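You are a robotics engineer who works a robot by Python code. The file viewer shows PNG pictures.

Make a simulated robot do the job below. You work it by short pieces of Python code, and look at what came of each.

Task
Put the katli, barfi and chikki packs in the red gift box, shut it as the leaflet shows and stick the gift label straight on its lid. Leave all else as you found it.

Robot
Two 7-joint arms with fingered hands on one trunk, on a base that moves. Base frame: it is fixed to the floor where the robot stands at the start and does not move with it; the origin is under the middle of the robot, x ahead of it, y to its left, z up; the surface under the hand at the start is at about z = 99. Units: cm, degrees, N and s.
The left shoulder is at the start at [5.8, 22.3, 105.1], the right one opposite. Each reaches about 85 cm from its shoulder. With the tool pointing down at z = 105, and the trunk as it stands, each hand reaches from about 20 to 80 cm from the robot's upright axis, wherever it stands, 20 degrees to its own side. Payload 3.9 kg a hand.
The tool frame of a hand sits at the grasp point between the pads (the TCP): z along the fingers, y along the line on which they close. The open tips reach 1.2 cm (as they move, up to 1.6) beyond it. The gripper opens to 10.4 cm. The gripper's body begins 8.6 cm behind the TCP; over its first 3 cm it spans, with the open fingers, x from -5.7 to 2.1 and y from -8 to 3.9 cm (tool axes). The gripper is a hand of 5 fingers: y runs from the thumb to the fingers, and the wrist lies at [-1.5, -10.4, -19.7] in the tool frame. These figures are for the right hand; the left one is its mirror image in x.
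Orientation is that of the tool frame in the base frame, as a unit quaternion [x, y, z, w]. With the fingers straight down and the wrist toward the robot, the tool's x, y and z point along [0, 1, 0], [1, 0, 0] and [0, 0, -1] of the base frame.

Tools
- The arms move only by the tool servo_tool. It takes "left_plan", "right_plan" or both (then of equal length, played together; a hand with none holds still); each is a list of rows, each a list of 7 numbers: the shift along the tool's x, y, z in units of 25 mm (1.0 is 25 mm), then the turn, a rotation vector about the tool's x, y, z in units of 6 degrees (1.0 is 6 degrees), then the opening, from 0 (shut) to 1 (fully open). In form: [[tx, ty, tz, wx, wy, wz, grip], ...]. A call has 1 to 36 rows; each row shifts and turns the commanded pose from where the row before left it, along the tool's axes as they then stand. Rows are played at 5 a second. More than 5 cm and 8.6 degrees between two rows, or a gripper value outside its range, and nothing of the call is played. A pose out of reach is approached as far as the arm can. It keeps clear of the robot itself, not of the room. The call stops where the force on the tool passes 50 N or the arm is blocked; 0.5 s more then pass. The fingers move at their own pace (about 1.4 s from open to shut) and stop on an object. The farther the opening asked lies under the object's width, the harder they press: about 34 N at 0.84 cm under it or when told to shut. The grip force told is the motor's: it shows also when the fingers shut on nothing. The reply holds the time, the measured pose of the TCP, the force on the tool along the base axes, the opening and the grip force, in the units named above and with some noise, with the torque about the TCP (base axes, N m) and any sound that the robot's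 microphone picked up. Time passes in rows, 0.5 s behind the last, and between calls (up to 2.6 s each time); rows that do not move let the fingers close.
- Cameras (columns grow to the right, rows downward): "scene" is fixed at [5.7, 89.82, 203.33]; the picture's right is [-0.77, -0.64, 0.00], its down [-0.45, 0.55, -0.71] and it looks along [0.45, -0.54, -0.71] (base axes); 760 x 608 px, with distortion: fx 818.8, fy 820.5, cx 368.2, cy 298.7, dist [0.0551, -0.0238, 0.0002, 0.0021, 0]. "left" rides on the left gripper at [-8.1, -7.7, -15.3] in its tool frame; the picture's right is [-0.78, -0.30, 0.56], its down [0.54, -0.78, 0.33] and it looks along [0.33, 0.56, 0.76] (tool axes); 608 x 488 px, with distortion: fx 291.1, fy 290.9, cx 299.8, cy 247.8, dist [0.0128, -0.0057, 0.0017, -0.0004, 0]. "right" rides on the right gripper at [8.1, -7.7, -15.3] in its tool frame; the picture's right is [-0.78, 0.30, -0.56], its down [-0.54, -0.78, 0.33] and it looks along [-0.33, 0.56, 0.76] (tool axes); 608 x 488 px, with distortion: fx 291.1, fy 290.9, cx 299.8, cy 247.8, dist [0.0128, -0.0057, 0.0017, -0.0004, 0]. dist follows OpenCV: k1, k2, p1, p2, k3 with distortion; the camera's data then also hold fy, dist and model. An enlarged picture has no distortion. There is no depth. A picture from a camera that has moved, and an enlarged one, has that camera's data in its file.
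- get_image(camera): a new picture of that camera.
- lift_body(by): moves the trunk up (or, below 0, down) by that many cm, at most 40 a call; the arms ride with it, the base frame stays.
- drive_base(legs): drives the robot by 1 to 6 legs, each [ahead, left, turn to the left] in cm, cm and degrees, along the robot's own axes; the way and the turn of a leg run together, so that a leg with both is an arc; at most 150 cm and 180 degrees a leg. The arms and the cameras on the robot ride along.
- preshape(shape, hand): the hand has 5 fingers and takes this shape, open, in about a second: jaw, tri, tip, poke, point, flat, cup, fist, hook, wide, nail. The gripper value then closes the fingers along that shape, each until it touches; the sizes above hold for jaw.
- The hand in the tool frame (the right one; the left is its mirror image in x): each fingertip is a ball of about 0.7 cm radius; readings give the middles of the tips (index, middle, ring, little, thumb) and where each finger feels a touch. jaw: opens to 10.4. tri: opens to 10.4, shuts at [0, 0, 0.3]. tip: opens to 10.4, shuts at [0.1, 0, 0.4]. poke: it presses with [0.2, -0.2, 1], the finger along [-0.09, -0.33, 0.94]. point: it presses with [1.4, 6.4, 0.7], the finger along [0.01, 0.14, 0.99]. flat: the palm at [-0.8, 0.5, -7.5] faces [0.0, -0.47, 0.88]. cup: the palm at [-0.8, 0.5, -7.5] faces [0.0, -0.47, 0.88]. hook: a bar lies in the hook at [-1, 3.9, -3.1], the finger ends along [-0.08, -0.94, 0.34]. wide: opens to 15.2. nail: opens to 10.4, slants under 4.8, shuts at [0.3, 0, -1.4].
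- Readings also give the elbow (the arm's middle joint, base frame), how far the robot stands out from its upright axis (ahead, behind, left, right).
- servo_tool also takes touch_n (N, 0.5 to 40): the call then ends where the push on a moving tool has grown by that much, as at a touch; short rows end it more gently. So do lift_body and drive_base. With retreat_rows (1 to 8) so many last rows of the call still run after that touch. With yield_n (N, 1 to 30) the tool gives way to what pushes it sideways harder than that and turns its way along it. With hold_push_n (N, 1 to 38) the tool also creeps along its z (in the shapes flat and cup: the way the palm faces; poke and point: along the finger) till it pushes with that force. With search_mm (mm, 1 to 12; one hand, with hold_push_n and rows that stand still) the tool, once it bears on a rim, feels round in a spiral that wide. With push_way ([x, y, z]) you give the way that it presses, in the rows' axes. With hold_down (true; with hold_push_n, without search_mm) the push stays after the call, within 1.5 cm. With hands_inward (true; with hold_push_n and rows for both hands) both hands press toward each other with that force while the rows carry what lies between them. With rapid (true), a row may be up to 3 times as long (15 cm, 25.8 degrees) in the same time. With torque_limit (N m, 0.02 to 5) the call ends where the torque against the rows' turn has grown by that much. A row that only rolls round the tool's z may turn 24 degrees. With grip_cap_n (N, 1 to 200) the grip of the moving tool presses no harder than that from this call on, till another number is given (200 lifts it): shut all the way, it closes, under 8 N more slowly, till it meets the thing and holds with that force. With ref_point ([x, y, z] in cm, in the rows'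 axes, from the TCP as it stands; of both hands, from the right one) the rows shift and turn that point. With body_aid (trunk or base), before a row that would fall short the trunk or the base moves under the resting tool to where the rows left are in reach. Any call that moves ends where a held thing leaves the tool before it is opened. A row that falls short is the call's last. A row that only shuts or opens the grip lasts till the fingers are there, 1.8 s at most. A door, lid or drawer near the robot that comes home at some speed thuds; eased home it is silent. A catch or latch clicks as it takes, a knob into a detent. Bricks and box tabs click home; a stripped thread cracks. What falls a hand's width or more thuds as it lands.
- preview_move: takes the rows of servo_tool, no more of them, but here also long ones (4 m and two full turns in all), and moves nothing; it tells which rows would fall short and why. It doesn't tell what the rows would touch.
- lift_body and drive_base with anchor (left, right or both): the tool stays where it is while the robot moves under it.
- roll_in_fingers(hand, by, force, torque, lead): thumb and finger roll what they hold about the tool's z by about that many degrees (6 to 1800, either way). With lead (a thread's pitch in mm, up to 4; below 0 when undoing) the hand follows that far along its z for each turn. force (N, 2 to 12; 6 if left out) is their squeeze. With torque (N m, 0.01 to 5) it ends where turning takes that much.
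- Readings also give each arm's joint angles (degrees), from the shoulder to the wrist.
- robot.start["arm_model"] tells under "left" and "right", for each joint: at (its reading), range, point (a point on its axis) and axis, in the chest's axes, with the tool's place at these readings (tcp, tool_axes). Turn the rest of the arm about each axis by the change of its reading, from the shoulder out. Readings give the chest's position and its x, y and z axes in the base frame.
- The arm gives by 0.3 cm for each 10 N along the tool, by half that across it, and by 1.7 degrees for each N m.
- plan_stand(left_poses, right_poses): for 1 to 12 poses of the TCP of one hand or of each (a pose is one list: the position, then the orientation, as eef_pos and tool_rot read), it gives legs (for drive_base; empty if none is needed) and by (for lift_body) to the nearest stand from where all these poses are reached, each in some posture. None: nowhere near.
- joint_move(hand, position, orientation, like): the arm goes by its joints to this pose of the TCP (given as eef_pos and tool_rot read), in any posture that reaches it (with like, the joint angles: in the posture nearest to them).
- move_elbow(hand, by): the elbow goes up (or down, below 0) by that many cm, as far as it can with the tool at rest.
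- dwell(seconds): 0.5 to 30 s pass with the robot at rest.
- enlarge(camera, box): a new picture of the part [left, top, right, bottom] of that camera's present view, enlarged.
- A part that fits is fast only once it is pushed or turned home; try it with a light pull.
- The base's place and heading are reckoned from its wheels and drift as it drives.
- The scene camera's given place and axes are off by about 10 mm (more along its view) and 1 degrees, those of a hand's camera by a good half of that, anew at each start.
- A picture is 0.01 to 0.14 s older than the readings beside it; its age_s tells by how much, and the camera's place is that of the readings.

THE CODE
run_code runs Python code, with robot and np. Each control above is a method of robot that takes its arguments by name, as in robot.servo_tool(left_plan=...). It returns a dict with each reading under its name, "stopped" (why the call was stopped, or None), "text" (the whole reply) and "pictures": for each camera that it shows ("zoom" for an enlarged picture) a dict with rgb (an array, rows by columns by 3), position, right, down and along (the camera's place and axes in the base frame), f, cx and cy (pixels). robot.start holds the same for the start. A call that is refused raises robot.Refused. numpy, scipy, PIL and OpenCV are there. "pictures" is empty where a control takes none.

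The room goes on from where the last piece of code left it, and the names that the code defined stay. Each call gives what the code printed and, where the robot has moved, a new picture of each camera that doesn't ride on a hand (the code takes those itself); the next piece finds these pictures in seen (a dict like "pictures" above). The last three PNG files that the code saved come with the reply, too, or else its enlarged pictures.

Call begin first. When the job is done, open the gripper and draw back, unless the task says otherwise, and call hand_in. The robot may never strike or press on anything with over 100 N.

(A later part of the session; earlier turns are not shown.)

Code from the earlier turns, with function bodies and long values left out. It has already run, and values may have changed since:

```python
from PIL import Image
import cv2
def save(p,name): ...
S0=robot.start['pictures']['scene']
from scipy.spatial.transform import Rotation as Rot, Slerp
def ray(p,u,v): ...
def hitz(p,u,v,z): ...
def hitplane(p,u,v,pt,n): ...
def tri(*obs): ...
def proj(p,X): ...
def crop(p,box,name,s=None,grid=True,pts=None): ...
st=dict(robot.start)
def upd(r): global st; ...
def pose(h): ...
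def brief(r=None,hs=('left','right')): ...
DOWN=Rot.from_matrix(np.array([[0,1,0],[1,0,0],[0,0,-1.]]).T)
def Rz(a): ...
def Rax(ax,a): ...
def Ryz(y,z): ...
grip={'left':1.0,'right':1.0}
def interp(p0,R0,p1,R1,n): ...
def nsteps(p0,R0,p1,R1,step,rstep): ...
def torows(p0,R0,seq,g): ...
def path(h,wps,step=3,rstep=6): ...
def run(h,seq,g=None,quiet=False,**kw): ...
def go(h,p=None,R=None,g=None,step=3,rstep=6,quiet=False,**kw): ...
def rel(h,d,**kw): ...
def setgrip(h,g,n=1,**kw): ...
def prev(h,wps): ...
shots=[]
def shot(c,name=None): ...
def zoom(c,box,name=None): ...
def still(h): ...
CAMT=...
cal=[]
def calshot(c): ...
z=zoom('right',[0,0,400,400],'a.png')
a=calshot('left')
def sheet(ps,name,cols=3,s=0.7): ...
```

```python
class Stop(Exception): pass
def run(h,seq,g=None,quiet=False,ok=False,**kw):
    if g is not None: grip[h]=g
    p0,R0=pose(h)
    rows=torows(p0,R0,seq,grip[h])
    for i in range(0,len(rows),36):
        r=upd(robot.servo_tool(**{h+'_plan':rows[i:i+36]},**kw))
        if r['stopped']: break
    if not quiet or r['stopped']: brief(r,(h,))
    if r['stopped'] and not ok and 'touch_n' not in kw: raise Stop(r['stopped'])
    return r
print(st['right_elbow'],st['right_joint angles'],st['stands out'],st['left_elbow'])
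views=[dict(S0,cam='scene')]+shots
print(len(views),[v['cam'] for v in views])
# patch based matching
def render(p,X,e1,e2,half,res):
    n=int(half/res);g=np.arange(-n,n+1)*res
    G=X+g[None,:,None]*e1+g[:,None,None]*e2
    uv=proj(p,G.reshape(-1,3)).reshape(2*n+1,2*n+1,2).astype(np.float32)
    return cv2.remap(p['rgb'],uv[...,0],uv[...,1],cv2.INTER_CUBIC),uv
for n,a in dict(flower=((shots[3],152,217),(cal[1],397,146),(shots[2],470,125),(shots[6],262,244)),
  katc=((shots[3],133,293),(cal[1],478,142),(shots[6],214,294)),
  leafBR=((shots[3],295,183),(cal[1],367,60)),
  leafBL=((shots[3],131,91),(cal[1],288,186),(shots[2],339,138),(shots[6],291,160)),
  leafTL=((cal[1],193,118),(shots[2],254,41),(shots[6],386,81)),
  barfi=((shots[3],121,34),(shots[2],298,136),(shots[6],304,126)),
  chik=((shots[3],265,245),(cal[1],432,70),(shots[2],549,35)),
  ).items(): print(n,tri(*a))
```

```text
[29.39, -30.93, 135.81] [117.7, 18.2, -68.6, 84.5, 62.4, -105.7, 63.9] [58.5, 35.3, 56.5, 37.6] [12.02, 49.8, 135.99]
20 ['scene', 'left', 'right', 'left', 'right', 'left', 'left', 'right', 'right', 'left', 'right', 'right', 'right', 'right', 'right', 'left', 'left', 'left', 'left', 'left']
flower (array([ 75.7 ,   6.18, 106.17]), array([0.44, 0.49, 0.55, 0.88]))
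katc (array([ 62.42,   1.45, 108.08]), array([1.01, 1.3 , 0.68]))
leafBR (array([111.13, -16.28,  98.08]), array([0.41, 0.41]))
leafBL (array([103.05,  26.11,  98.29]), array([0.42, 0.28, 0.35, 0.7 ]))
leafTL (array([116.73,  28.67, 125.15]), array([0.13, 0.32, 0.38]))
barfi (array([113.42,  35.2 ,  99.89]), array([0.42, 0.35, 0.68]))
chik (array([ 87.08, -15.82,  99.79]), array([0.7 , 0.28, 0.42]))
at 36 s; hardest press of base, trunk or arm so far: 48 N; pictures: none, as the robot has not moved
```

```python
from scipy.optimize import least_squares
ex,ey,ez=np.eye(3)
BR=np.array([111.13,-16.28,98.08]);BL=np.array([103.05,26.11,98.29]);TL=np.array([116.73,28.67,125.15])
l1=(BR-BL)/np.linalg.norm(BR-BL);l2=TL-BL;l2-=l1*(l2@l1);l2/=np.linalg.norm(l2)
patches={'kat1':[np.array([61,1.5,100.5]),ex,ey,3.5],'kat2':[np.array([57.5,-5,100.5]),ex,ey,3.5],
 'chik':[np.array([87.08,-15.82,100.]),ex,ey,4.],'barfi':[np.array([113.42,35.2,100.]),ex,ey,4.5],
 'lab1':[np.array([75.,6.1,106.2]),ex,ey,2.8],'lab2':[np.array([78.8,7,106.2]),ex,ey,2.8]}
for i,u in enumerate((7,21,35)):
    for j,v in enumerate((7,20)): patches[f'leaf{i}{j}']=[BL+l1*u+l2*v,l1,l2,5.5]
corr={c:np.zeros(6) for c in('left','right','scene')}
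def fix(p,c=None):
    c=corr[p['cam']] if c is None else c
    M=np.stack([p['right'],p['down'],p['along']],1).astype(float)
    U,_,Vt=np.linalg.svd(M);M=U@Vt
    q=dict(p);q['position']=np.array(p['position'])+M@c[:3]
    M=M@Rot.from_rotvec(np.radians(c[3:])).as_matrix()
    q['right'],q['down'],q['along']=M.T
    return q
def feat(im):
    g=im.astype(np.float32); g=cv2.GaussianBlur(g,(0,0),1.2)
    return g-cv2.GaussianBlur(g,(0,0),10)
def match(views,refs,marg=3.0,thr=0.7):
    obs=[]
    for n,(X,e1,e2,h) in patches.items():
        res=0.1 if h<5 else 0.15
        ref=fix(views[refs[n]]);T,_=render(ref,X,e1,e2,h+marg,res);T=feat(T);m=int((h+marg)/res)-int(h/res);T=T[m:-m,m:-m]
        for i,v in enumerate(views):
            q=fix(v);c=proj(q,X)[0];H,W=v['rgb'].shape[:2]
            if (X-q['position'])@q['along']<5 or not(8<c[0]<W-8 and 8<c[1]<H-8): continue
            I,uv=render(q,X,e1,e2,h+marg,res)
            s=cv2.matchTemplate(feat(I),T,cv2.TM_CCOEFF_NORMED);y,x=np.unravel_index(s.argmax(),s.shape)
            if s.max()<thr or min(x,y)==0 or max(x,y)==len(s)-1: continue
            dx=(s[y,x-1]-s[y,x+1])/(2*(s[y,x-1]-2*s[y,x]+s[y,x+1]));dy=(s[y-1,x]-s[y+1,x])/(2*(s[y-1,x]-2*s[y,x]+s[y+1,x]))
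            Y=X+(x+dx-m)*res*e1+(y+dy-m)*res*e2
            obs.append((n,i,proj(q,Y)[0],s.max()))
    return obs
refs={n:(11 if n.startswith(('kat','lab')) else 0) for n in patches};refs['kat1']=refs['kat2']=10;refs['chik']=9
def ba(views,obs):
    names=list(patches);nv=len(views)
    def un(x): return {c:x[6*k:6*k+6] for k,c in enumerate(corr)},x[18:18+3*len(names)].reshape(-1,3),x[18+3*len(names):].reshape(nv,6)
    byv={}
    for n,i,uv,s in obs: byv.setdefault(i,[]).append((names.index(n),uv))
    def f(x):
        C,P,D=un(x);out=[]
        for i,l in byv.items():
            q=fix(views[i],C[views[i]['cam']]+D[i]);out.append(((proj(q,P[[a for a,b in l]])-np.array([b for a,b in l]))/0.4).ravel())
        for c in C: out.append(C[c]/(np.array([.4]*3+[.4]*3)*(1 if c!='scene' else 2)))
        out.append((D/np.array([.1]*3+[.2]*3)).ravel());out.append(D[0]*1e3)
        out.append((P-np.array([patches[n][0] for n in names])).ravel()/20)
        return np.concatenate(out)
    x0=np.concatenate([np.concatenate(list(corr.values())),np.array([patches[n][0] for n in names]).ravel(),np.zeros(nv*6)])
    s=least_squares(f,x0,loss='soft_l1',max_nfev=30)
    C,P,D=un(s.x);r=s.fun[:2*len(obs)]*0.4
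    print('rms',np.sqrt((r**2).mean()),'max',abs(r).max(),'D',D.std(0))
    for c in C: corr[c]=C[c].copy()
    for n,X in zip(names,P): patches[n][0]=X.copy()
    return D
for it in range(2):
    obs=match(views,refs,3.5 if it==0 else 1.5);print(len(obs),{n:sum(o[0]==n for o in obs) for n in patches})
    D=ba(views,obs);print(corr)
print({n:v[0] for n,v in patches.items()})
```

```text
149 {'kat1': 14, 'kat2': 11, 'chik': 11, 'barfi': 4, 'lab1': 17, 'lab2': 17, 'leaf00': 14, 'leaf01': 9, 'leaf10': 15, 'leaf11': 12, 'leaf20': 12, 'leaf21': 13}
rms 0.0747002316539162 max 0.4564001866416447 D [0.02 0.02 0.03 0.04 0.06 0.06]
{'left': array([ 0.07, -0.24,  0.36, -0.06, -0.25, -0.  ]), 'right': array([-0.17,  0.29, -1.04, -0.04, -0.28,  0.46]), 'scene': array([-0.2 ,  0.26, -0.16, -0.08, -0.47, -0.05])}
150 {'kat1': 14, 'kat2': 11, 'chik': 11, 'barfi': 4, 'lab1': 17, 'lab2': 17, 'leaf00': 14, 'leaf01': 9, 'leaf10': 15, 'leaf11': 12, 'leaf20': 13, 'leaf21': 13}
rms 0.060789861207065365 max 0.3468869693603267 D [0.02 0.02 0.03 0.04 0.06 0.06]
{'left': array([ 0.09, -0.23,  0.32, -0.06, -0.28, -0.01]), 'right': array([-0.18,  0.29, -1.06, -0.05, -0.27,  0.5 ]), 'scene': array([-0.19,  0.25, -0.22, -0.08, -0.46, -0.06])}
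{'kat1': array([ 59.9 ,   2.  , 100.47]), 'kat2': array([ 56.35,  -4.55, 100.46]), 'chik': array([ 86.76, -15.23, 100.53]), 'barfi': array([113.73,  36.86, 100.38]), 'lab1': array([ 73.95,   6.19, 106.52]), 'lab2': array([ 77.76,   7.07, 106.51]), 'leaf00': array([106.37,  22.51, 106.23]), 'leaf01': array([112.6 ,  23.23, 117.18]), 'leaf10': array([108.78,   9.22, 106.38]), 'leaf11': array([115.14,   9.79, 117.13]), 'leaf20': array([111.18,  -4.03, 106.48]), 'leaf21': array([117.66,  -3.61, 117.23])}
at 36 s; hardest press of base, trunk or arm so far: 48 N; pictures: none, as the robot has not moved
```

```python
from PIL import ImageDraw
def ortho(p,O,e1,e2,r1,r2,res=0.04,step=2,gain=1.3):
    # picture: e1 up, e2 left
    q=fix(p);a=np.arange(r1[1],r1[0],-res);b=np.arange(r2[1],r2[0],-res)
    G=np.array(O,float)+a[:,None,None]*np.array(e1)+b[None,:,None]*np.array(e2)
    uv=proj(q,G.reshape(-1,3)).reshape(len(a),len(b),2).astype(np.float32)
    im=cv2.remap(p['rgb'],uv[...,0],uv[...,1],cv2.INTER_CUBIC)
    im=Image.fromarray(np.clip(im*gain,0,255).astype(np.uint8));d=ImageDraw.Draw(im)
    for x in np.arange(np.ceil(r1[0]/step)*step,r1[1],step):
        Y=(r1[1]-x)/res;d.text((2,Y-5),'%g'%x,fill=(255,255,0))
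        for y in np.arange(np.ceil(r2[0]/step)*step,r2[1],step):
            X=(r2[1]-y)/res;d.line([X-2,Y,X+2,Y],fill=(0,255,255));d.line([X,Y-2,X,Y+2],fill=(0,255,255))
    for y in np.arange(np.ceil(r2[0]/step)*step,r2[1],step): d.text(((r2[1]-y)/res-6,2),'%g'%y,fill=(255,255,0))
    return np.array(im)
def top(p,z,r1,r2,**k): return ortho(p,[0,0,z],ex,ey,r1,r2,**k)
def hcat(ims,name):
    H=max(i.shape[0] for i in ims)
    Image.fromarray(np.hstack([np.pad(i,((0,H-i.shape[0]),(0,4),(0,0))) for i in ims])).save(name)
hcat([top(views[10],100.47,(48,68),(-12,8)),top(views[11],106.5,(66,86),(-4,16))],'a.png')
hcat([top(views[0],100.5,(77,97),(-25,-5)),top(views[0],100.4,(104,124),(27,47))],'b.png')
hcat([top(views[0],99,(20,140),(-45,75),res=0.13,step=10)],'c.png')
```

```text
at 36 s; hardest press of base, trunk or arm so far: 48 N; pictures: a.png, b.png, c.png
```

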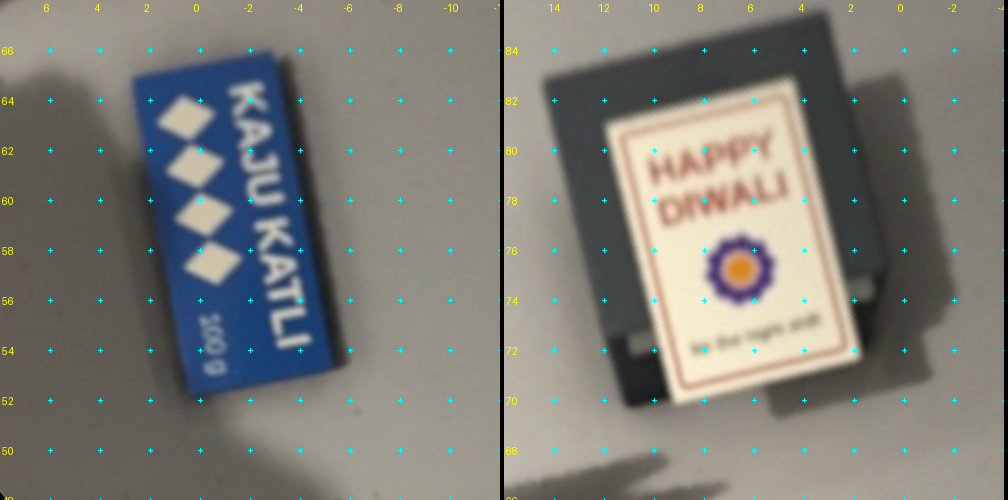

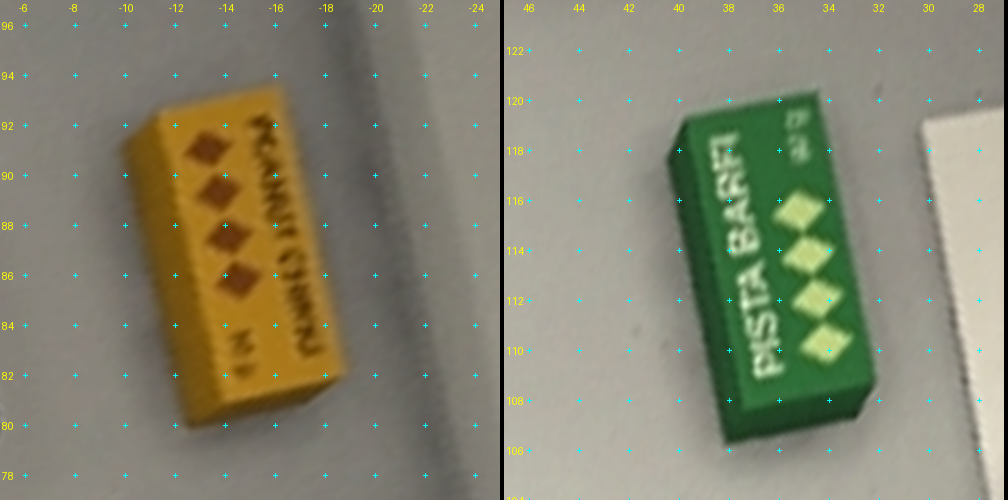

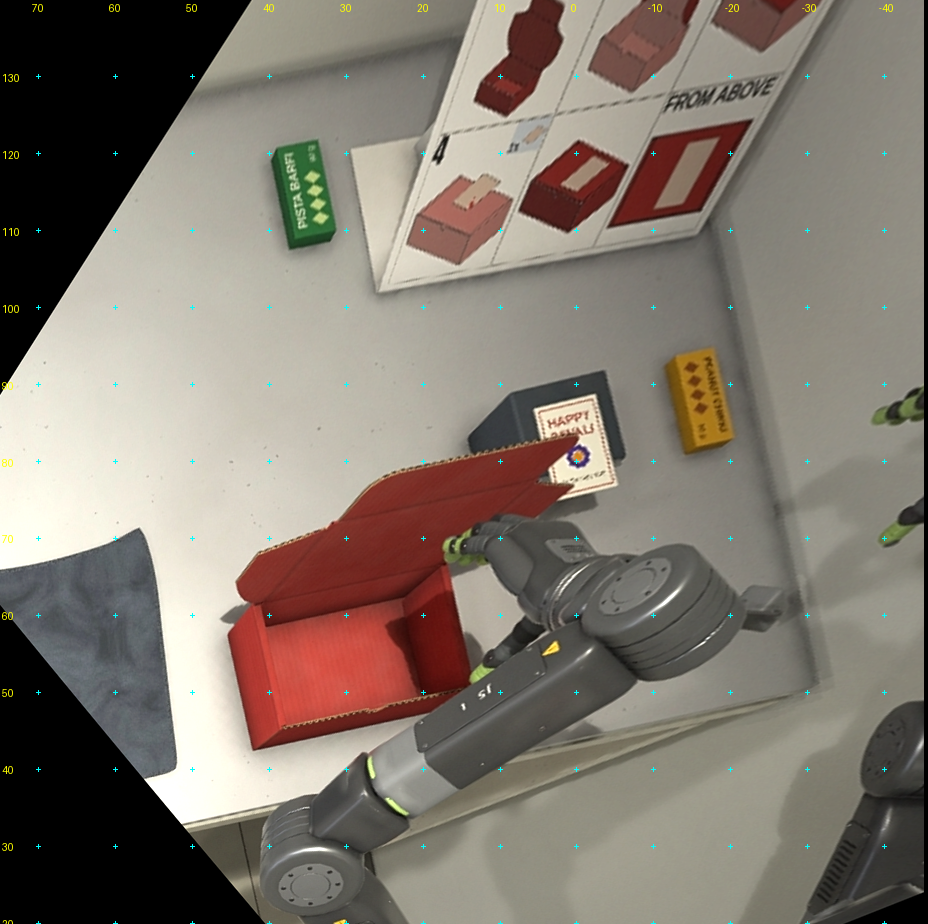

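```python
go('left',[36,50,140],Rz(-15)*DOWN);still('left')
zl1=zoom('left',[230,50,560,380],'a.png')
zs1=zoom('scene',[250,230,480,530],'b.png')
print(st['left_elbow'])
```

```text
left [ 36.08  50.16 139.91] y [ 0.97 -0.26  0.01] z [ 0.01 -0.01 -1.  ] F [ 0.8 -0.1 -0.1] w 10.32 gf 0.0
  > left joints allow a turn about the tool's z of: [30.0, -80.0]
  > the right forearm leant on something, up to 18 N
  > hardest press of base, trunk or arm so far: 48 N
  > stops so far: 4
[10.56, 51.05, 134.12]
at 38 s; hardest press of base, trunk or arm so far: 48 N; pictures: scene, a.png, b.png
```

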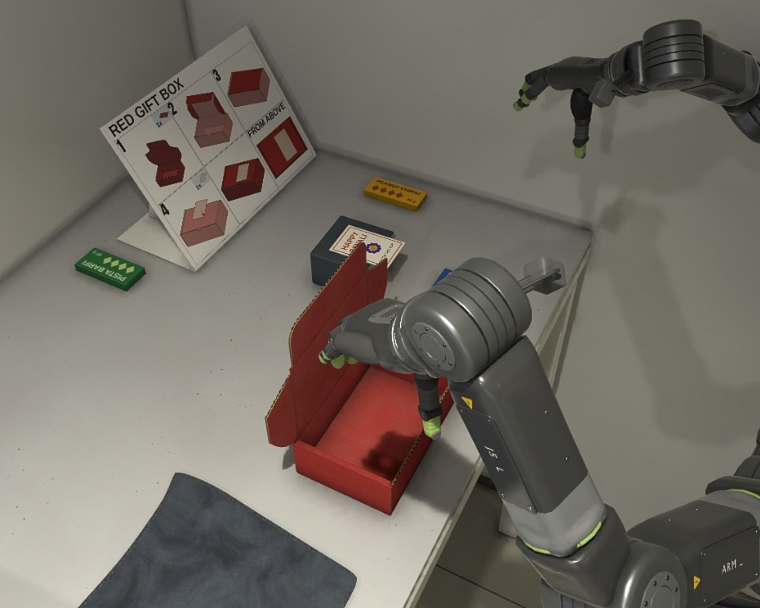

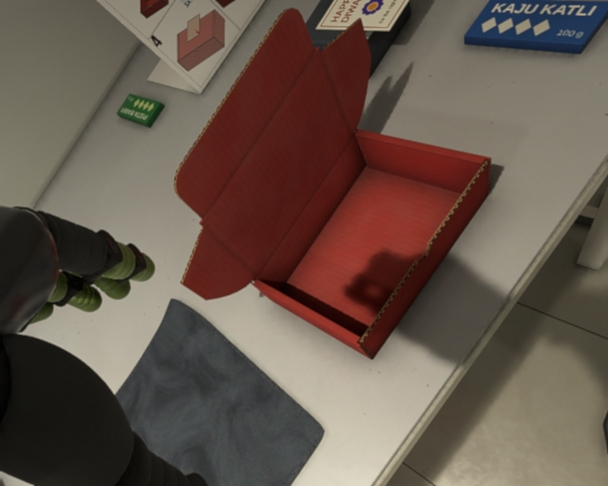

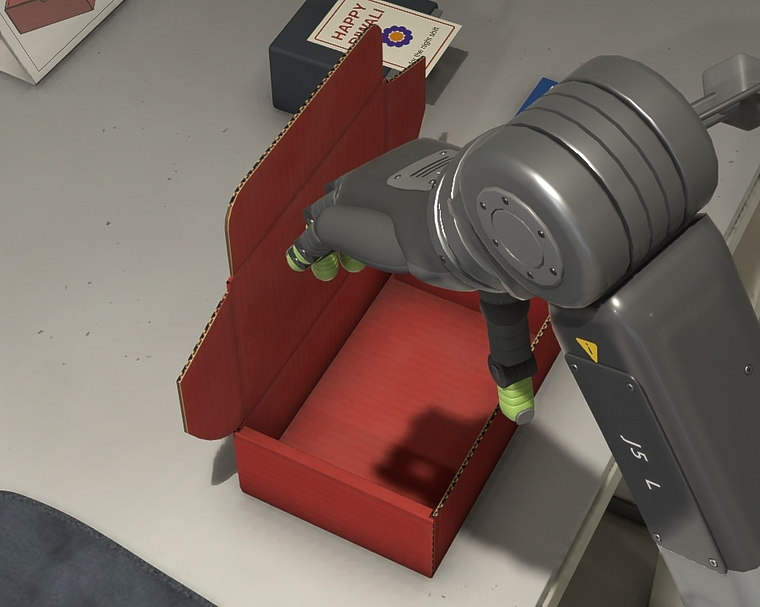

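```python
rel('right',[2,9,0],step=1.5);print(st['right_elbow'],st['stands out'])
def T(*obs): return tri(*[(fix(p),u,v) for p,u,v in obs])
a12=np.radians(12.0);U=np.array([np.cos(a12),np.sin(a12),0]);V=np.array([-np.sin(a12),np.cos(a12),0])
def uvz(X): return np.array([X@U,X@V,X[2]])
def W(u,v,z): return U*u+V*v+ez*z
for n,a in dict(flb=((zs1,431,578),(zl1,371,359)),flt=((zs1,433,517),(zl1,360,341)),blt=((zs1,234,433),(zl1,254,283)),
  wingL=((zs1,178,380),(zl1,182,283)),lidL=((zs1,229,279),(zl1,201,222)),wingR=((zs1,424,57),(zl1,361,18)),lidR=((zs1,386,83),(zl1,322,50)),
  inBR=((zs1,390,276),(zl1,366,166)),wingL2=((zs1,186,433),(zl1,205,299))).items():
    X,e=T(*a);print(n,X,uvz(X),e)
crop(views[3],(230,150,530,420),'a.png');crop(views[7],(0,0,230,270),'b.png');crop(shots[2],(0,0,608,488),'c.png')
```

```text
right [ 53.52   3.09 134.83] y [ 0.96 -0.14  0.24] z [ 0.23 -0.04 -0.97] F [-0.3  0.4  0. ] w 10.37 gf 0.1
  > right joints allow a turn about the tool's z of: [50.0, -100.0]
  > the right forearm leant on something, up to 12 N
  > hardest press of base, trunk or arm so far: 48 N
  > stops so far: 4
[29.14, -22.28, 138.53] [60.5, 35.3, 58.6, 29.1]
flb [42.4  42.23 99.03] [50.25 32.5  99.03] [0.01 0.01]
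flt [ 42.61  41.83 106.1 ] [ 50.38  32.06 106.1 ] [0.05 0.05]
blt [ 57.75  45.27 105.55] [ 65.9   32.27 105.55] [0.15 0.15]
wingL [ 56.51  50.43 118.14] [ 65.76  37.58 118.14] [0.15 0.15]
lidL [ 57.8   44.14 121.25] [ 65.71  31.16 121.25] [0.16 0.16]
wingR [ 64.11  16.5  117.56] [ 66.14   2.81 117.56] [0.03 0.03]
lidR [ 62.77  22.61 120.02] [ 66.1    9.06 120.02] [0.06 0.06]
inBR [62.35 22.71 98.67] [65.71  9.25 98.67] [0.07 0.07]
wingL2 [ 56.46  50.52 112.71] [ 65.73  37.68 112.71] [0.04 0.04]
at 39 s; hardest press of base, trunk or arm so far: 48 N; pictures: scene, a.png, b.png, c.png
```

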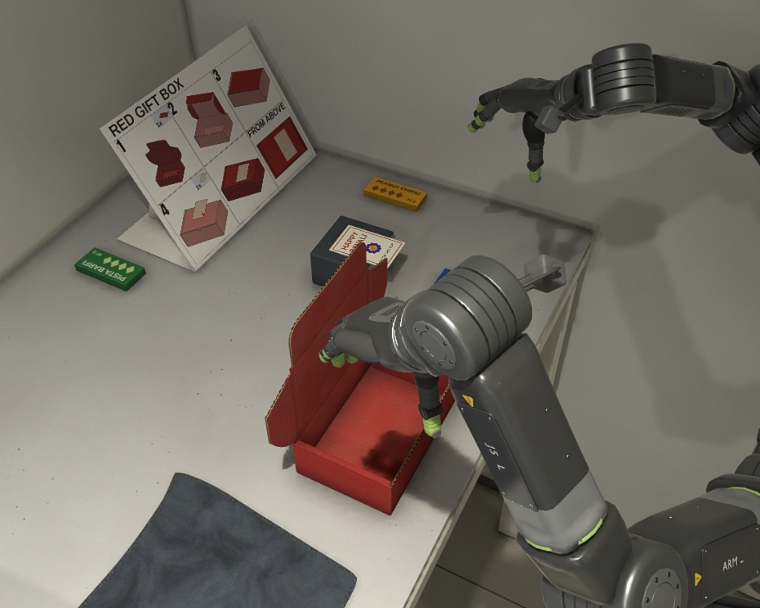

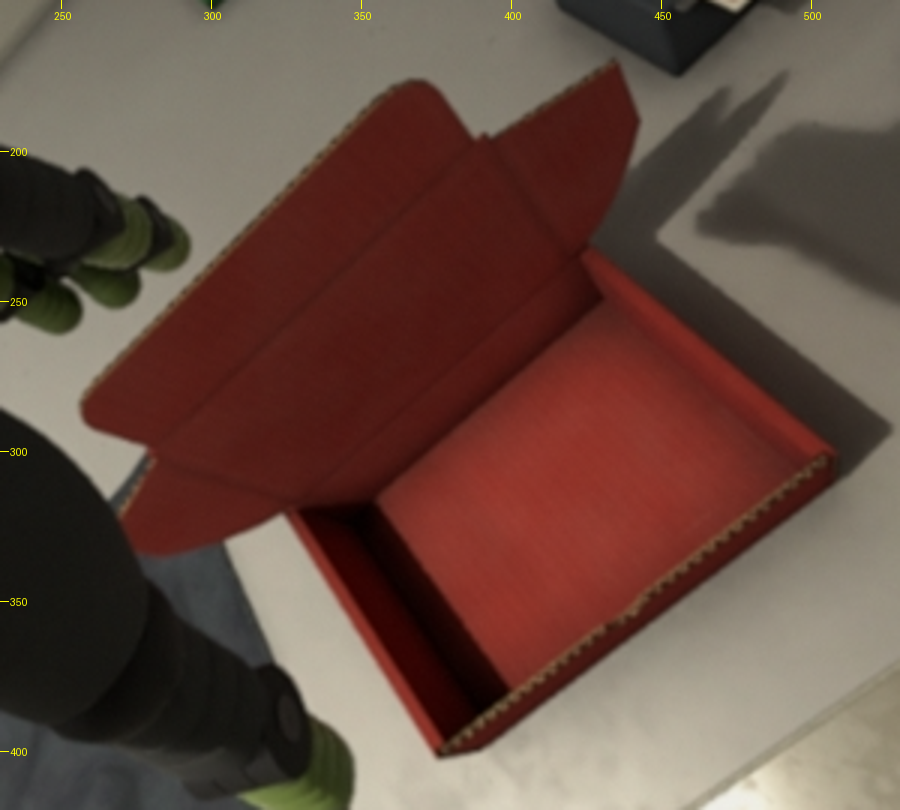

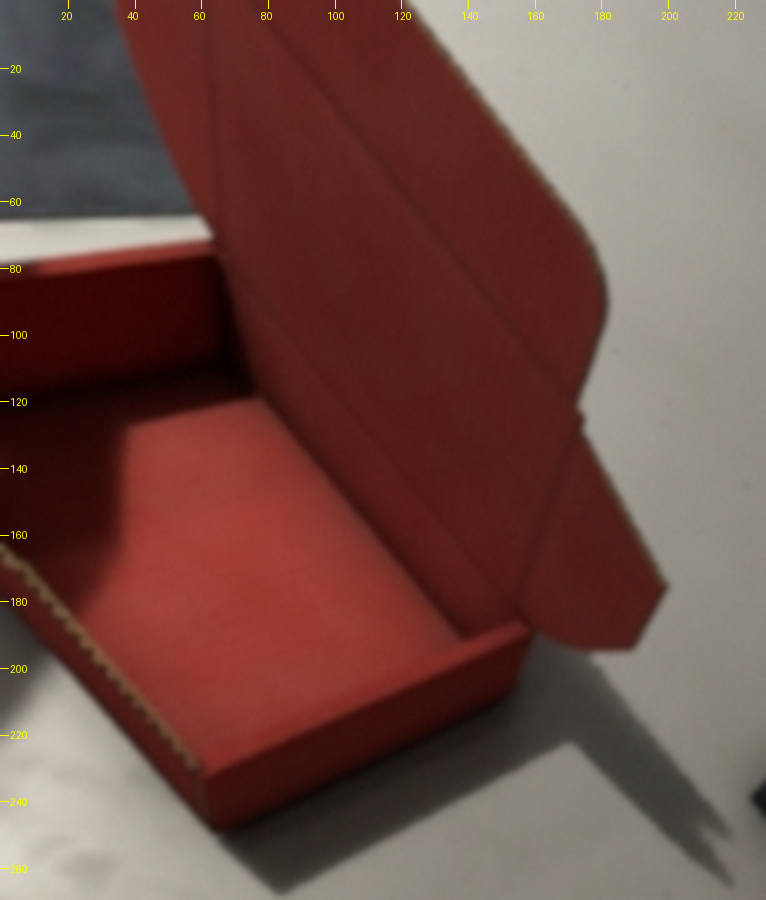

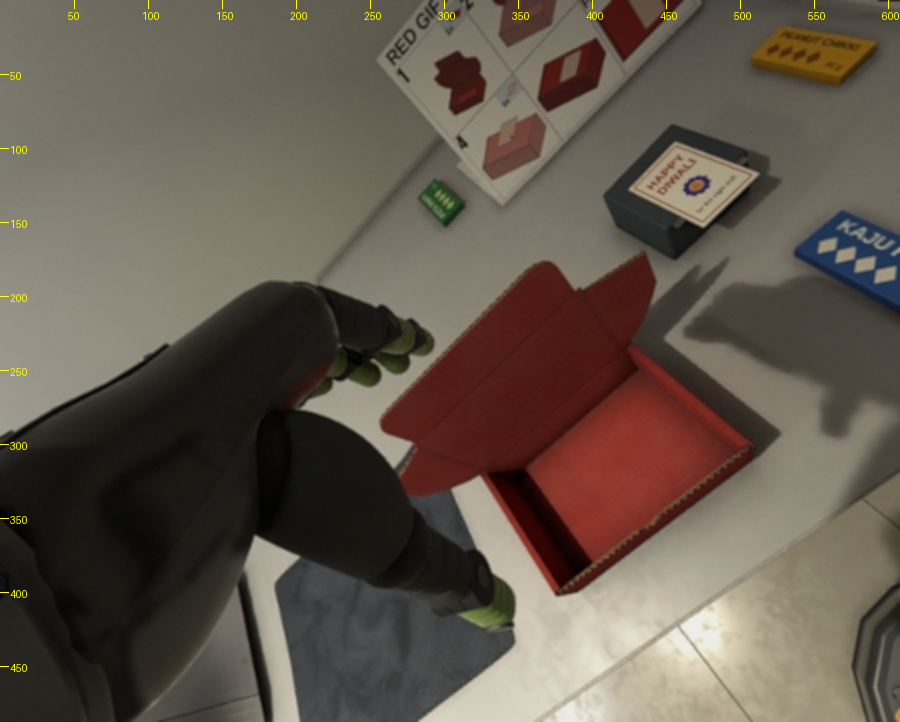

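```python
hcat([ortho(zl1,W(65.8,0,0),ez,V,(97,130),(0,42),res=0.04,gain=1.8)],'a.png')
hcat([ortho(zl1,W(0,0,105.7),U,V,(48,69),(6,35),res=0.05,gain=1.6),ortho(views[3],W(0,0,105.7),U,V,(48,69),(6,35),res=0.05,gain=1.6)],'b.png')
hcat([ortho(views[7],W(0,0,105.7),U,V,(48,69),(6,35),res=0.05,gain=1.6),ortho(views[0],W(0,0,105.7),U,V,(48,69),(6,35),res=0.05,gain=1.6)],'c.png')
for n,X in dict(kat=(59.05,-1.28,100.47),chik=(87.3,-15.1,100.5),barfi=(114,36,100.4),label=(76.35,6.8,106.5),BL=BL,TL=TL,robot=(0.59,.22,0),wall=hitz(fix(views[0]),596,229,98.7),wall2=hitz(fix(views[0]),130,178,98.7),edge=hitz(fix(views[0]),405,606,98.7)).items(): print(n,uvz(np.array(X)))
```

```text
kat [ 57.49 -13.53 100.47]
chik [ 82.25 -32.92 100.5 ]
barfi [118.99  11.51 100.4 ]
label [ 76.1   -9.22 106.5 ]
BL [106.23   4.11  98.29]
TL [120.14   3.77 125.15]
robot [0.62 0.09 0.  ]
wall [ 42.99 -42.12  98.7 ]
wall2 [134.59 -12.95  98.7 ]
edge [42.76 43.06 98.7 ]
at 39 s; hardest press of base, trunk or arm so far: 48 N; pictures: a.png, b.png, c.png
```

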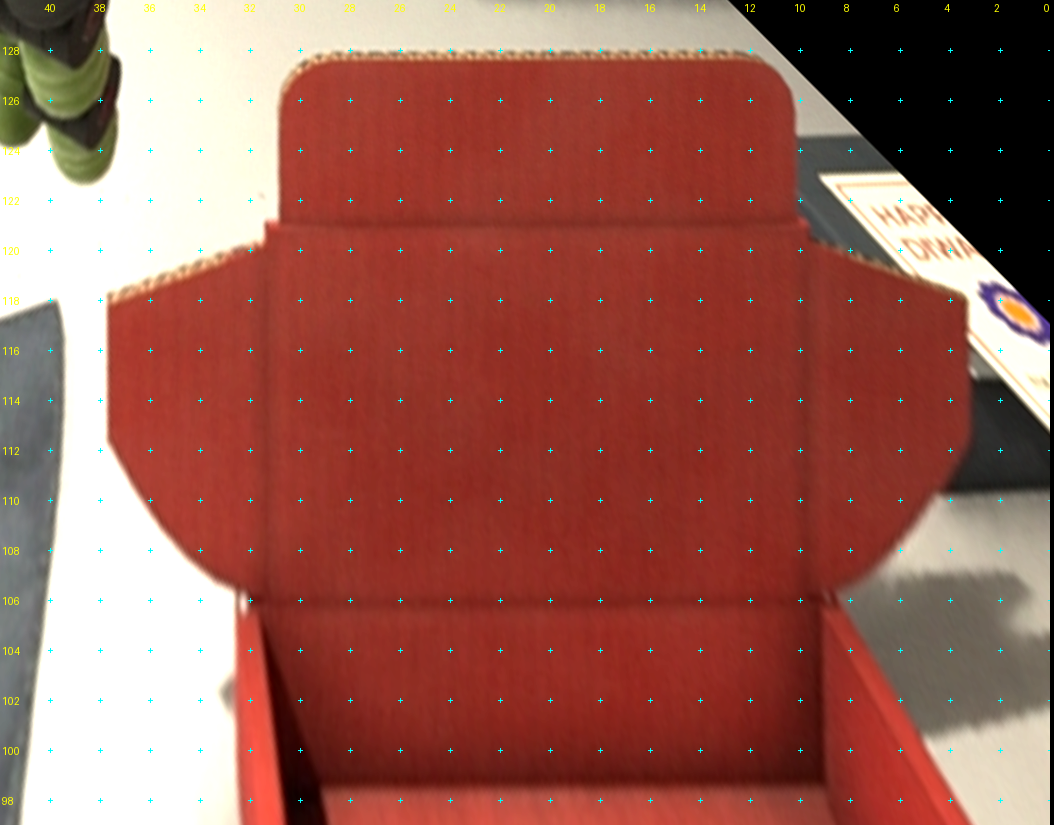

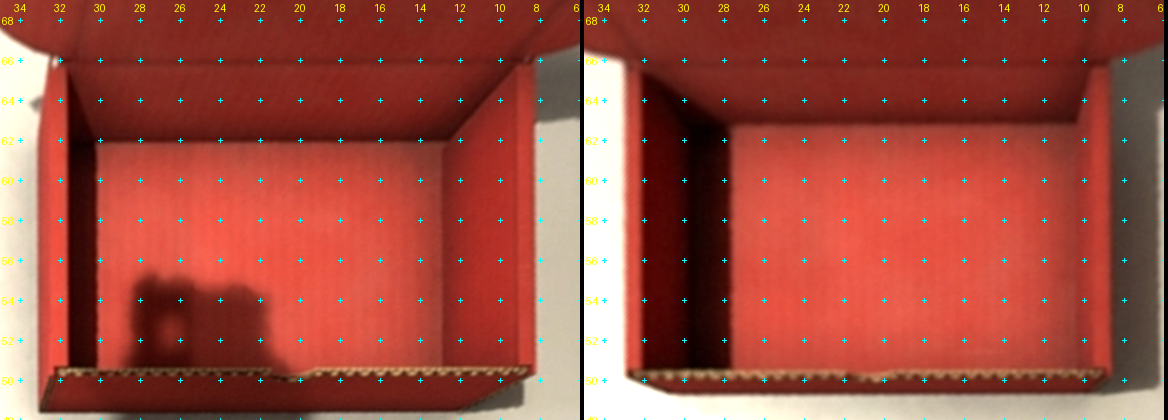

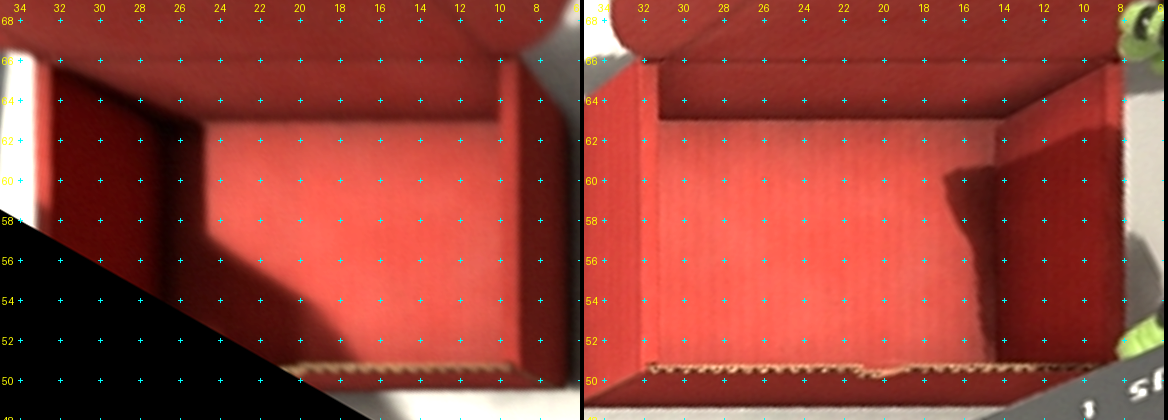

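```python
def lookR(h,along,down):
    a=np.array(along,float);a/=np.linalg.norm(a);d=np.array(down,float);d-=a*(d@a);d/=np.linalg.norm(d)
    Cw=np.stack([np.cross(d,a),d,a],1);Ct=CAMT[h][1].T;Uu,_,Vt=np.linalg.svd(Ct)
    return Rot.from_matrix(Cw@(Uu@Vt).T)
R1=Rz(-55)*Rax([0,1,0],15)*DOWN
prev('left',[([34,58,135],R1)])
go('left',[34,58,135],R1);still('left');a=shot('left','a.png');print(st['left_elbow'],st['stands out'],st['chest position'])
```

```text
left hand would fall short: row 1 (row 1: joint 3, 6 at its end (1 is at the shoulder); short by 1.4 cm and 6.0 degrees; another posture of the arm reaches the last pose; with body_aid the robot looks for a place from which the rows are in reach)
left fingertips at the last pose, as now bent (base frame): [[36.5, 53.3, 133.2], [38.0, 54.2, 133.1], [39.5, 55.0, 133.4], [40.8, 55.7, 135.4], [30.5, 62.8, 136.4]]
left [ 33.95  56.94 135.43] y [ 0.63 -0.74 -0.23] z [-0.14  0.19 -0.97] F [-0.4  0.8 -1. ] w 10.32 gf 0.1
  > left hand out of reach, approached as far as the arm can: row 8 (row 8: joint 3, 6 at its end (1 is at the shoulder); short by 1.3 cm and 6.0 degrees)
  > left joints allow a turn about the tool's z of: [0.0, -10.0]
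  > hardest press of base, trunk or arm so far: 48 N
  > stops so far: 4
[10.66, 47.16, 140.3] [60.5, 35.3, 67.5, 29.2] [-2.29, 0.28, 120.97]
at 42 s; hardest press of base, trunk or arm so far: 48 N; pictures: scene, a.png
```

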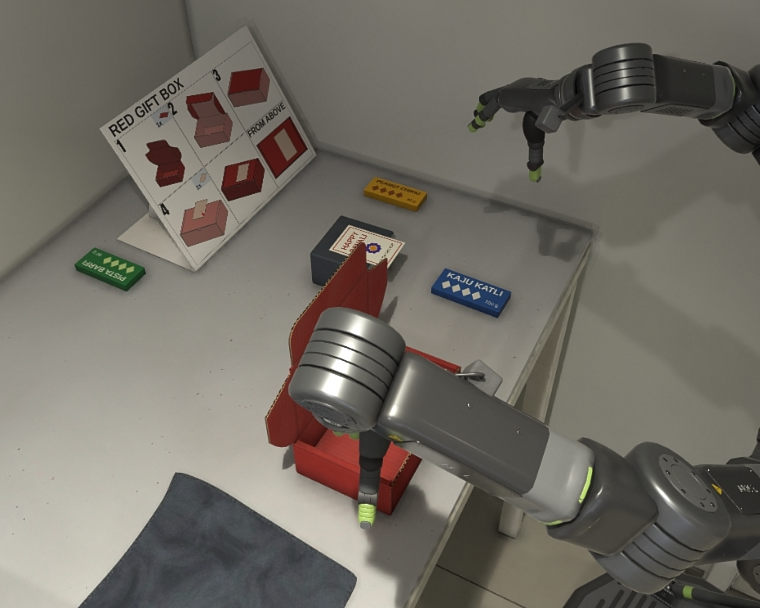

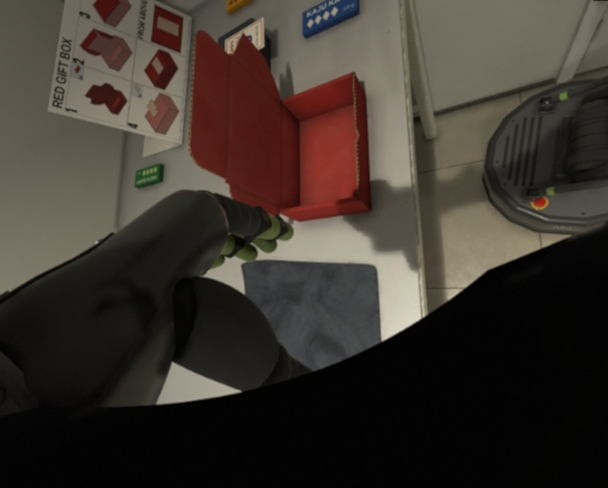

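```python
print([uvz(hitz(fix(a),484,175,z)) for z in (10,20,30)],[uvz(hitz(fix(a),560,232,z)) for z in (10,20,30)],uvz(hitz(fix(a),430,138,0)))
go('left',[42,42,138],Rz(-5)*DOWN)
RT=Rz(12)
def P7(p,R): return list(map(float,p))+list(map(float,R.as_quat()))
for h in('left','right'):
  for nm,R in dict(down=RT*DOWN,yR=RT*Rz(-90)*DOWN,yL=RT*Rz(90)*DOWN,yR30=RT*Rax(ey,-30)*Rz(-90)*DOWN,yR50=RT*Rax(ey,-50)*Rz(-90)*DOWN,yL30=RT*Rax(ey,-30)*Rz(90)*DOWN,yL50=RT*Rax(ey,-50)*Rz(90)*DOWN).items():
    r=robot.plan_stand(**{h+'_poses':[P7(W(117,11.5,100),R)]});print(h,nm,r['text'].replace('\n',' | '))
```

```text
[array([25.2 , -1.76, 10.  ]), array([25.96,  1.73, 20.  ]), array([26.72,  5.23, 30.  ])] [array([ 3.49, 25.38, 10.  ]), array([ 5.78, 26.96, 20.  ]), array([ 8.07, 28.54, 30.  ])] [ 45.38 -29.39  -0.  ]
left [ 41.9   42.01 138.19] y [ 1.   -0.09  0.  ] z [ 0.  0. -1.] F [ 0.4 -0.2 -0.6] w 10.32 gf 0.1
  > left joints allow a turn about the tool's z of: [60.0, -100.0]
  > hardest press of base, trunk or arm so far: 48 N
  > stops so far: 4
left down legs: [[22.5, 22.5, 0.0], [0.0, 0.0, -60.0]] | by: 0.0
left yR legs: None | by: None
left yL legs: None | by: None
left yR30 legs: [[22.5, 30.0, 0.0], [0.0, 0.0, -60.0]] | by: 0.0
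left yR50 legs: [[22.5, 30.0, 0.0], [0.0, 0.0, -60.0]] | by: 0.0
left yL30 legs: [[22.5, 22.5, 0.0], [0.0, 0.0, -90.0]] | by: 0.0
left yL50 legs: [[22.5, 7.5, 0.0], [0.0, 0.0, -60.0]] | by: -10.0
right down legs: [[22.5, 22.5, 0.0], [0.0, 0.0, 90.0]] | by: 0.0
right yR legs: None | by: None
right yL legs: None | by: None
right yR30 legs: [[22.5, 30.0, 0.0], [0.0, 0.0, 90.0]] | by: 0.0
right yR50 legs: [[22.5, 30.0, 0.0], [0.0, 0.0, 90.0]] | by: 0.0
right yL30 legs: None | by: None
right yL50 legs: [[22.5, 15.0, 0.0], [0.0, 0.0, 90.0]] | by: 0.0
at 45 s; hardest press of base, trunk or arm so far: 48 N; pictures: scene
```

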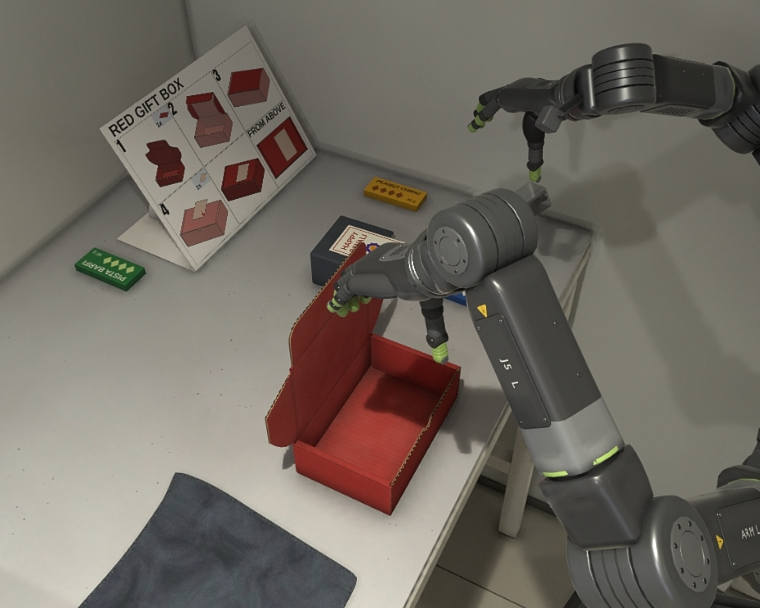

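```python
AM=robot.start['arm_model']
def rotm(ax,a):
    K=np.array([[0,-ax[2],ax[1]],[ax[2],0,-ax[0]],[-ax[1],ax[0],0]]);return np.eye(3)+np.sin(a)*K+(1-np.cos(a))*K@K
AMn={h:dict(at=np.array(m['at']),rng=np.array(m['range']),P=np.array(m['point']),A=np.array(m['axis'])/np.linalg.norm(m['axis'],axis=1)[:,None],tcp=np.array(m['tcp']),ax=Rot.from_matrix(np.array(m['tool_axes']).T).as_matrix()) for h,m in AM.items()}
def chest(): return np.array(st['chest position']),np.array(st['chest axes']).T
def fk(h,q,ch=None):
    m=AMn[h];t,M=chest() if ch is None else ch
    t=t.copy();M=M.copy();pts=[];axs=[]
    for i in range(7):
        pts.append(M@m['P'][i]+t);axs.append(M@m['A'][i])
        Rm=rotm(m['A'][i],np.radians(q[i]-m['at'][i]));t=t+M@(m['P'][i]-Rm@m['P'][i]);M=M@Rm
    return M@m['tcp']+t,M@m['ax'],np.array(pts),np.array(axs)
for h in('left','right'):
    p,M,pts,_=fk(h,st[h+'_joint angles']);print(p,pose(h)[0],pts[3],st[h+'_elbow'],np.degrees((Rot.from_matrix(M).inv()*pose(h)[1]).magnitude()))
def ik(h,p,R,q0,ch=None,it=60,marg=2):
    m=AMn[h];q=np.array(q0,float);Rm=R.as_matrix();lo=m['rng'][:,0]+marg;hi=m['rng'][:,1]-marg
    for k in range(it):
        pp,M,pts,axs=fk(h,q,ch)
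        e=np.concatenate([p-pp,20*Rot.from_matrix(Rm@M.T).as_rotvec()])
        if np.linalg.norm(e)<0.03: break
        J=np.vstack([np.cross(axs,pp-pts).T,20*axs.T]);free=np.ones(7,bool)
        for _ in range(3):
            Jf=J*free;dq=np.degrees(Jf.T@np.linalg.solve(Jf@Jf.T+2*np.eye(6),e))
            bad=((q<=lo+1e-6)&(dq<0))|((q>=hi-1e-6)&(dq>0))
            if not bad.any(): break
            free&=~bad
        dq*=min(1,25/max(abs(dq).max(),1e-9));q=np.clip(q+dq,lo,hi)
    return q,np.linalg.norm(e),pts
r=upd(robot.lift_body(by=6));brief(r);print(st['chest position'],st['chest axes'],st['trunk travel left (down, up)'],st['stands out'])
```

```text
[ 41.65  41.79 138.34] [ 41.9   42.01 138.19] [  9.48  49.4  137.65] [9.84, 49.25, 137.61] 0.17178564976936514
[ 53.21   2.92 135.03] [ 53.54   3.11 134.86] [ 29.01 -22.11 138.63] [29.23, -22.05, 138.61] 0.11825038461192061
left [ 42.12  42.12 143.95] y [ 1.   -0.09  0.  ] z [ 0. -0. -1.] F [ 0.8 -0.3  0.5] w 10.32 gf 0.1
right [ 53.62   2.97 140.76] y [ 0.96 -0.13  0.24] z [ 0.24 -0.04 -0.97] F [ 0.  -0.3 -0.4] w 10.37 gf 0.1
  > hardest press of base, trunk or arm so far: 48 N
  > stops so far: 4
[-2.76, 0.28, 126.9] [[1.0, 0.0, -0.0026], [0.0, 1.0, -0.0025], [0.0026, 0.0025, 1.0]] [-38.4, 0.8] [60.6, 30.6, 56.3, 28.2]
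at 46 s; hardest press of base, trunk or arm so far: 48 N; pictures: scene
```

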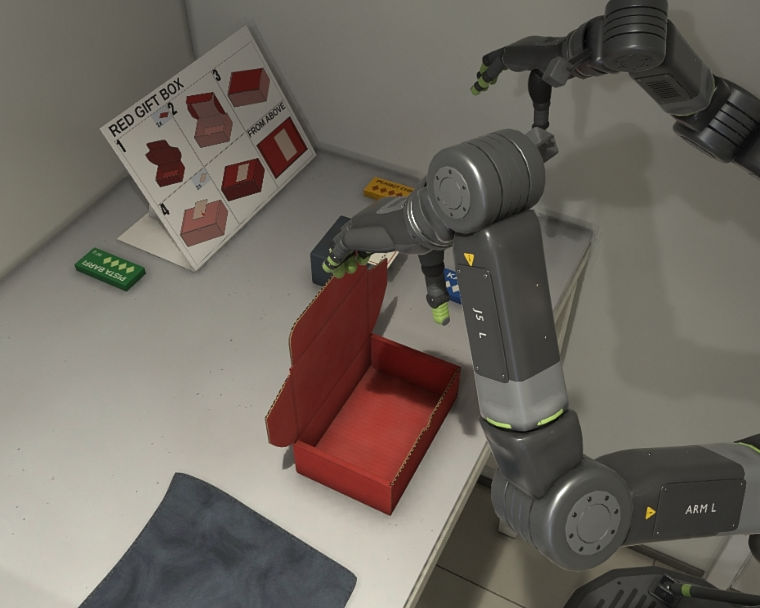

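```python
print('machine',uvz(hitz(fix(views[6]),318,342,98.6)),uvz(hitz(fix(views[6]),361,232,98.6)),'cloth',uvz(hitz(fix(views[6]),368,282,98.6)),uvz(hitz(fix(views[6]),568,279,98.6)))
# world = frame of the calibration; OFF maps reported (odometry) frame -> world
OFF=[Rot.identity(),np.zeros(3)]
def toW(p,R=None):
    q=OFF[0].apply(np.array(p,float))+OFF[1]
    return q if R is None else (q,OFF[0]*R)
def pose(h): return toW(st[h+'_eef_pos'],Rot.from_quat(st[h+'_tool_rot']))
def chest(): return toW(st['chest position']),OFF[0].as_matrix()@np.array(st['chest axes']).T
def base():
    x,y,a=st['robot x, y, heading'];p=toW([x,y,0]);return p,a+OFF[0].as_euler('zyx',degrees=True)[0]
def elbow(h): return uvz(toW(st[h+'_elbow']))
def worldpic(p,c):
    p=dict(p);p['cam']=c
    if c!='scene':
        p['position']=toW(p['position'])
        for k in('right','down','along'): p[k]=OFF[0].apply(np.array(p[k],float))
    return p
def shot(c,name=None):
    p=worldpic(robot.get_image(camera=c)['pictures'][c],c);shots.append(p)
    if name: save(p,name)
    return p
def zoom(c,box,name=None):
    p=worldpic(robot.enlarge(camera=c,box=[int(v) for v in box])['pictures']['zoom'],c)
    if name: save(p,name)
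    return p
def brief(r=None,hs=('left','right')):
    if r is not None and r.get('stopped'): print('STOPPED:',r['stopped'])
    for h in hs:
        p,R=pose(h);M=R.as_matrix()
        print(h,'uvz',uvz(p),'y',uvz(M[:,1]),'z',uvz(M[:,2]),'F',uvz(OFF[0].apply(st[h+'_contact_force'])),'w',st[h+'_gripper_width'],'gf',st[h+'_gripper_force'],'elb',elbow(h).round(0))
    if r is not None:
        for l in r['text'].split('\n'):
            k=l.split(':')[0]
            if k.startswith(('left_','right_','time_s','trunk travel','robot x','stands out','chest','hardest','stops so far','left joints allow','right joints allow')) and 'touch' not in k: continue
            print('  >',l)
def drive(u,v,hd,**kw):
    p,a=base();d=Rz(-a).apply(W(u,v,0)-p);da=hd+12-a
    legs=[]
    if np.hypot(*d[:2])>0.3: legs.append([float(d[0]),float(d[1]),0.])
    if abs(da)>0.3: legs.append([0.,0.,float(da)])
    r=upd(robot.drive_base(legs=legs,**kw));brief(r);p,a=base();print('base',uvz(p),a-12,st['stands out'])
    if r['stopped']: raise Stop(r['stopped'])
    return r
static=[n for n in patches if n.startswith(('leaf','lab'))]+['chik','barfi','kat1','kat2']
def reloc(ps,apply=True,marg=3.0):
    vs=views+ps;nv=len(views)
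    sub=list(dict.fromkeys(refs.values()));vv=[views[i] for i in sub]+ps
    obs=[o for o in match(vv,{n:sub.index(i) for n,i in refs.items()},marg) if o[1]>=len(sub) and o[0] in static]
    c0=base()[0]
    def f(x):
        out=[]
        for n,i,uv,s in obs:
            X=Rz(-x[2]).apply(patches[n][0]-c0-np.array([x[0],x[1],x[3]]))+c0
            out.append(proj(fix(vv[i]),X)[0]-uv)
        return np.concatenate(out+[[x[3]*2,x[2]*0.5]])
    s=least_squares(f,np.zeros(4),loss='soft_l1');x=s.x
    print('reloc',len(obs),sorted(set(o[0] for o in obs)),'dx,dy,dyaw,dz',x,'rms',np.sqrt((s.fun**2).mean()))
    if apply:
        Rr=Rz(x[2]);t=c0+np.array([x[0],x[1],0])-Rr.apply(c0)
        OFF[0]=Rr*OFF[0];OFF[1]=Rr.apply(OFF[1])+t
        for p in ps:
            p['position']=Rr.apply(p['position'])+t
            for k in('right','down','along'): p[k]=Rr.apply(p[k])
    return x
drive(10,19,0)
a=shot('left','a.png');b=shot('right','b.png');reloc([a,b])
```

```text
machine [61.66 88.13 98.6 ] [99.93 91.57 98.6 ] cloth [80.46 80.36 98.6 ] [81.85 41.03 98.6 ]
left uvz [ 52.05  60.94 143.94] y [ 1.   -0.08  0.  ] z [ 0.  0. -1.] F [-0.01 -0.51 -0.5 ] w 10.32 gf 0.1 elb [ 27.  68. 138.]
right uvz [ 63.63  21.99 140.67] y [ 0.96 -0.13  0.24] z [ 0.24 -0.03 -0.97] F [-0.16 -0.27 -0.2 ] w 10.37 gf 0.0 elb [ 42.   0. 138.]
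base [10.18 18.94  0.  ] 0.40000000000000036 [60.6, 30.7, 56.2, 28.2]
reloc 6 ['barfi', 'kat1', 'leaf00', 'leaf01', 'leaf10'] dx,dy,dyaw,dz [-2.12  0.51 -0.03  1.26] rms 1.0140796896664939
at 49 s; hardest press of base, trunk or arm so far: 48 N; pictures: scene, a.png, b.png
```

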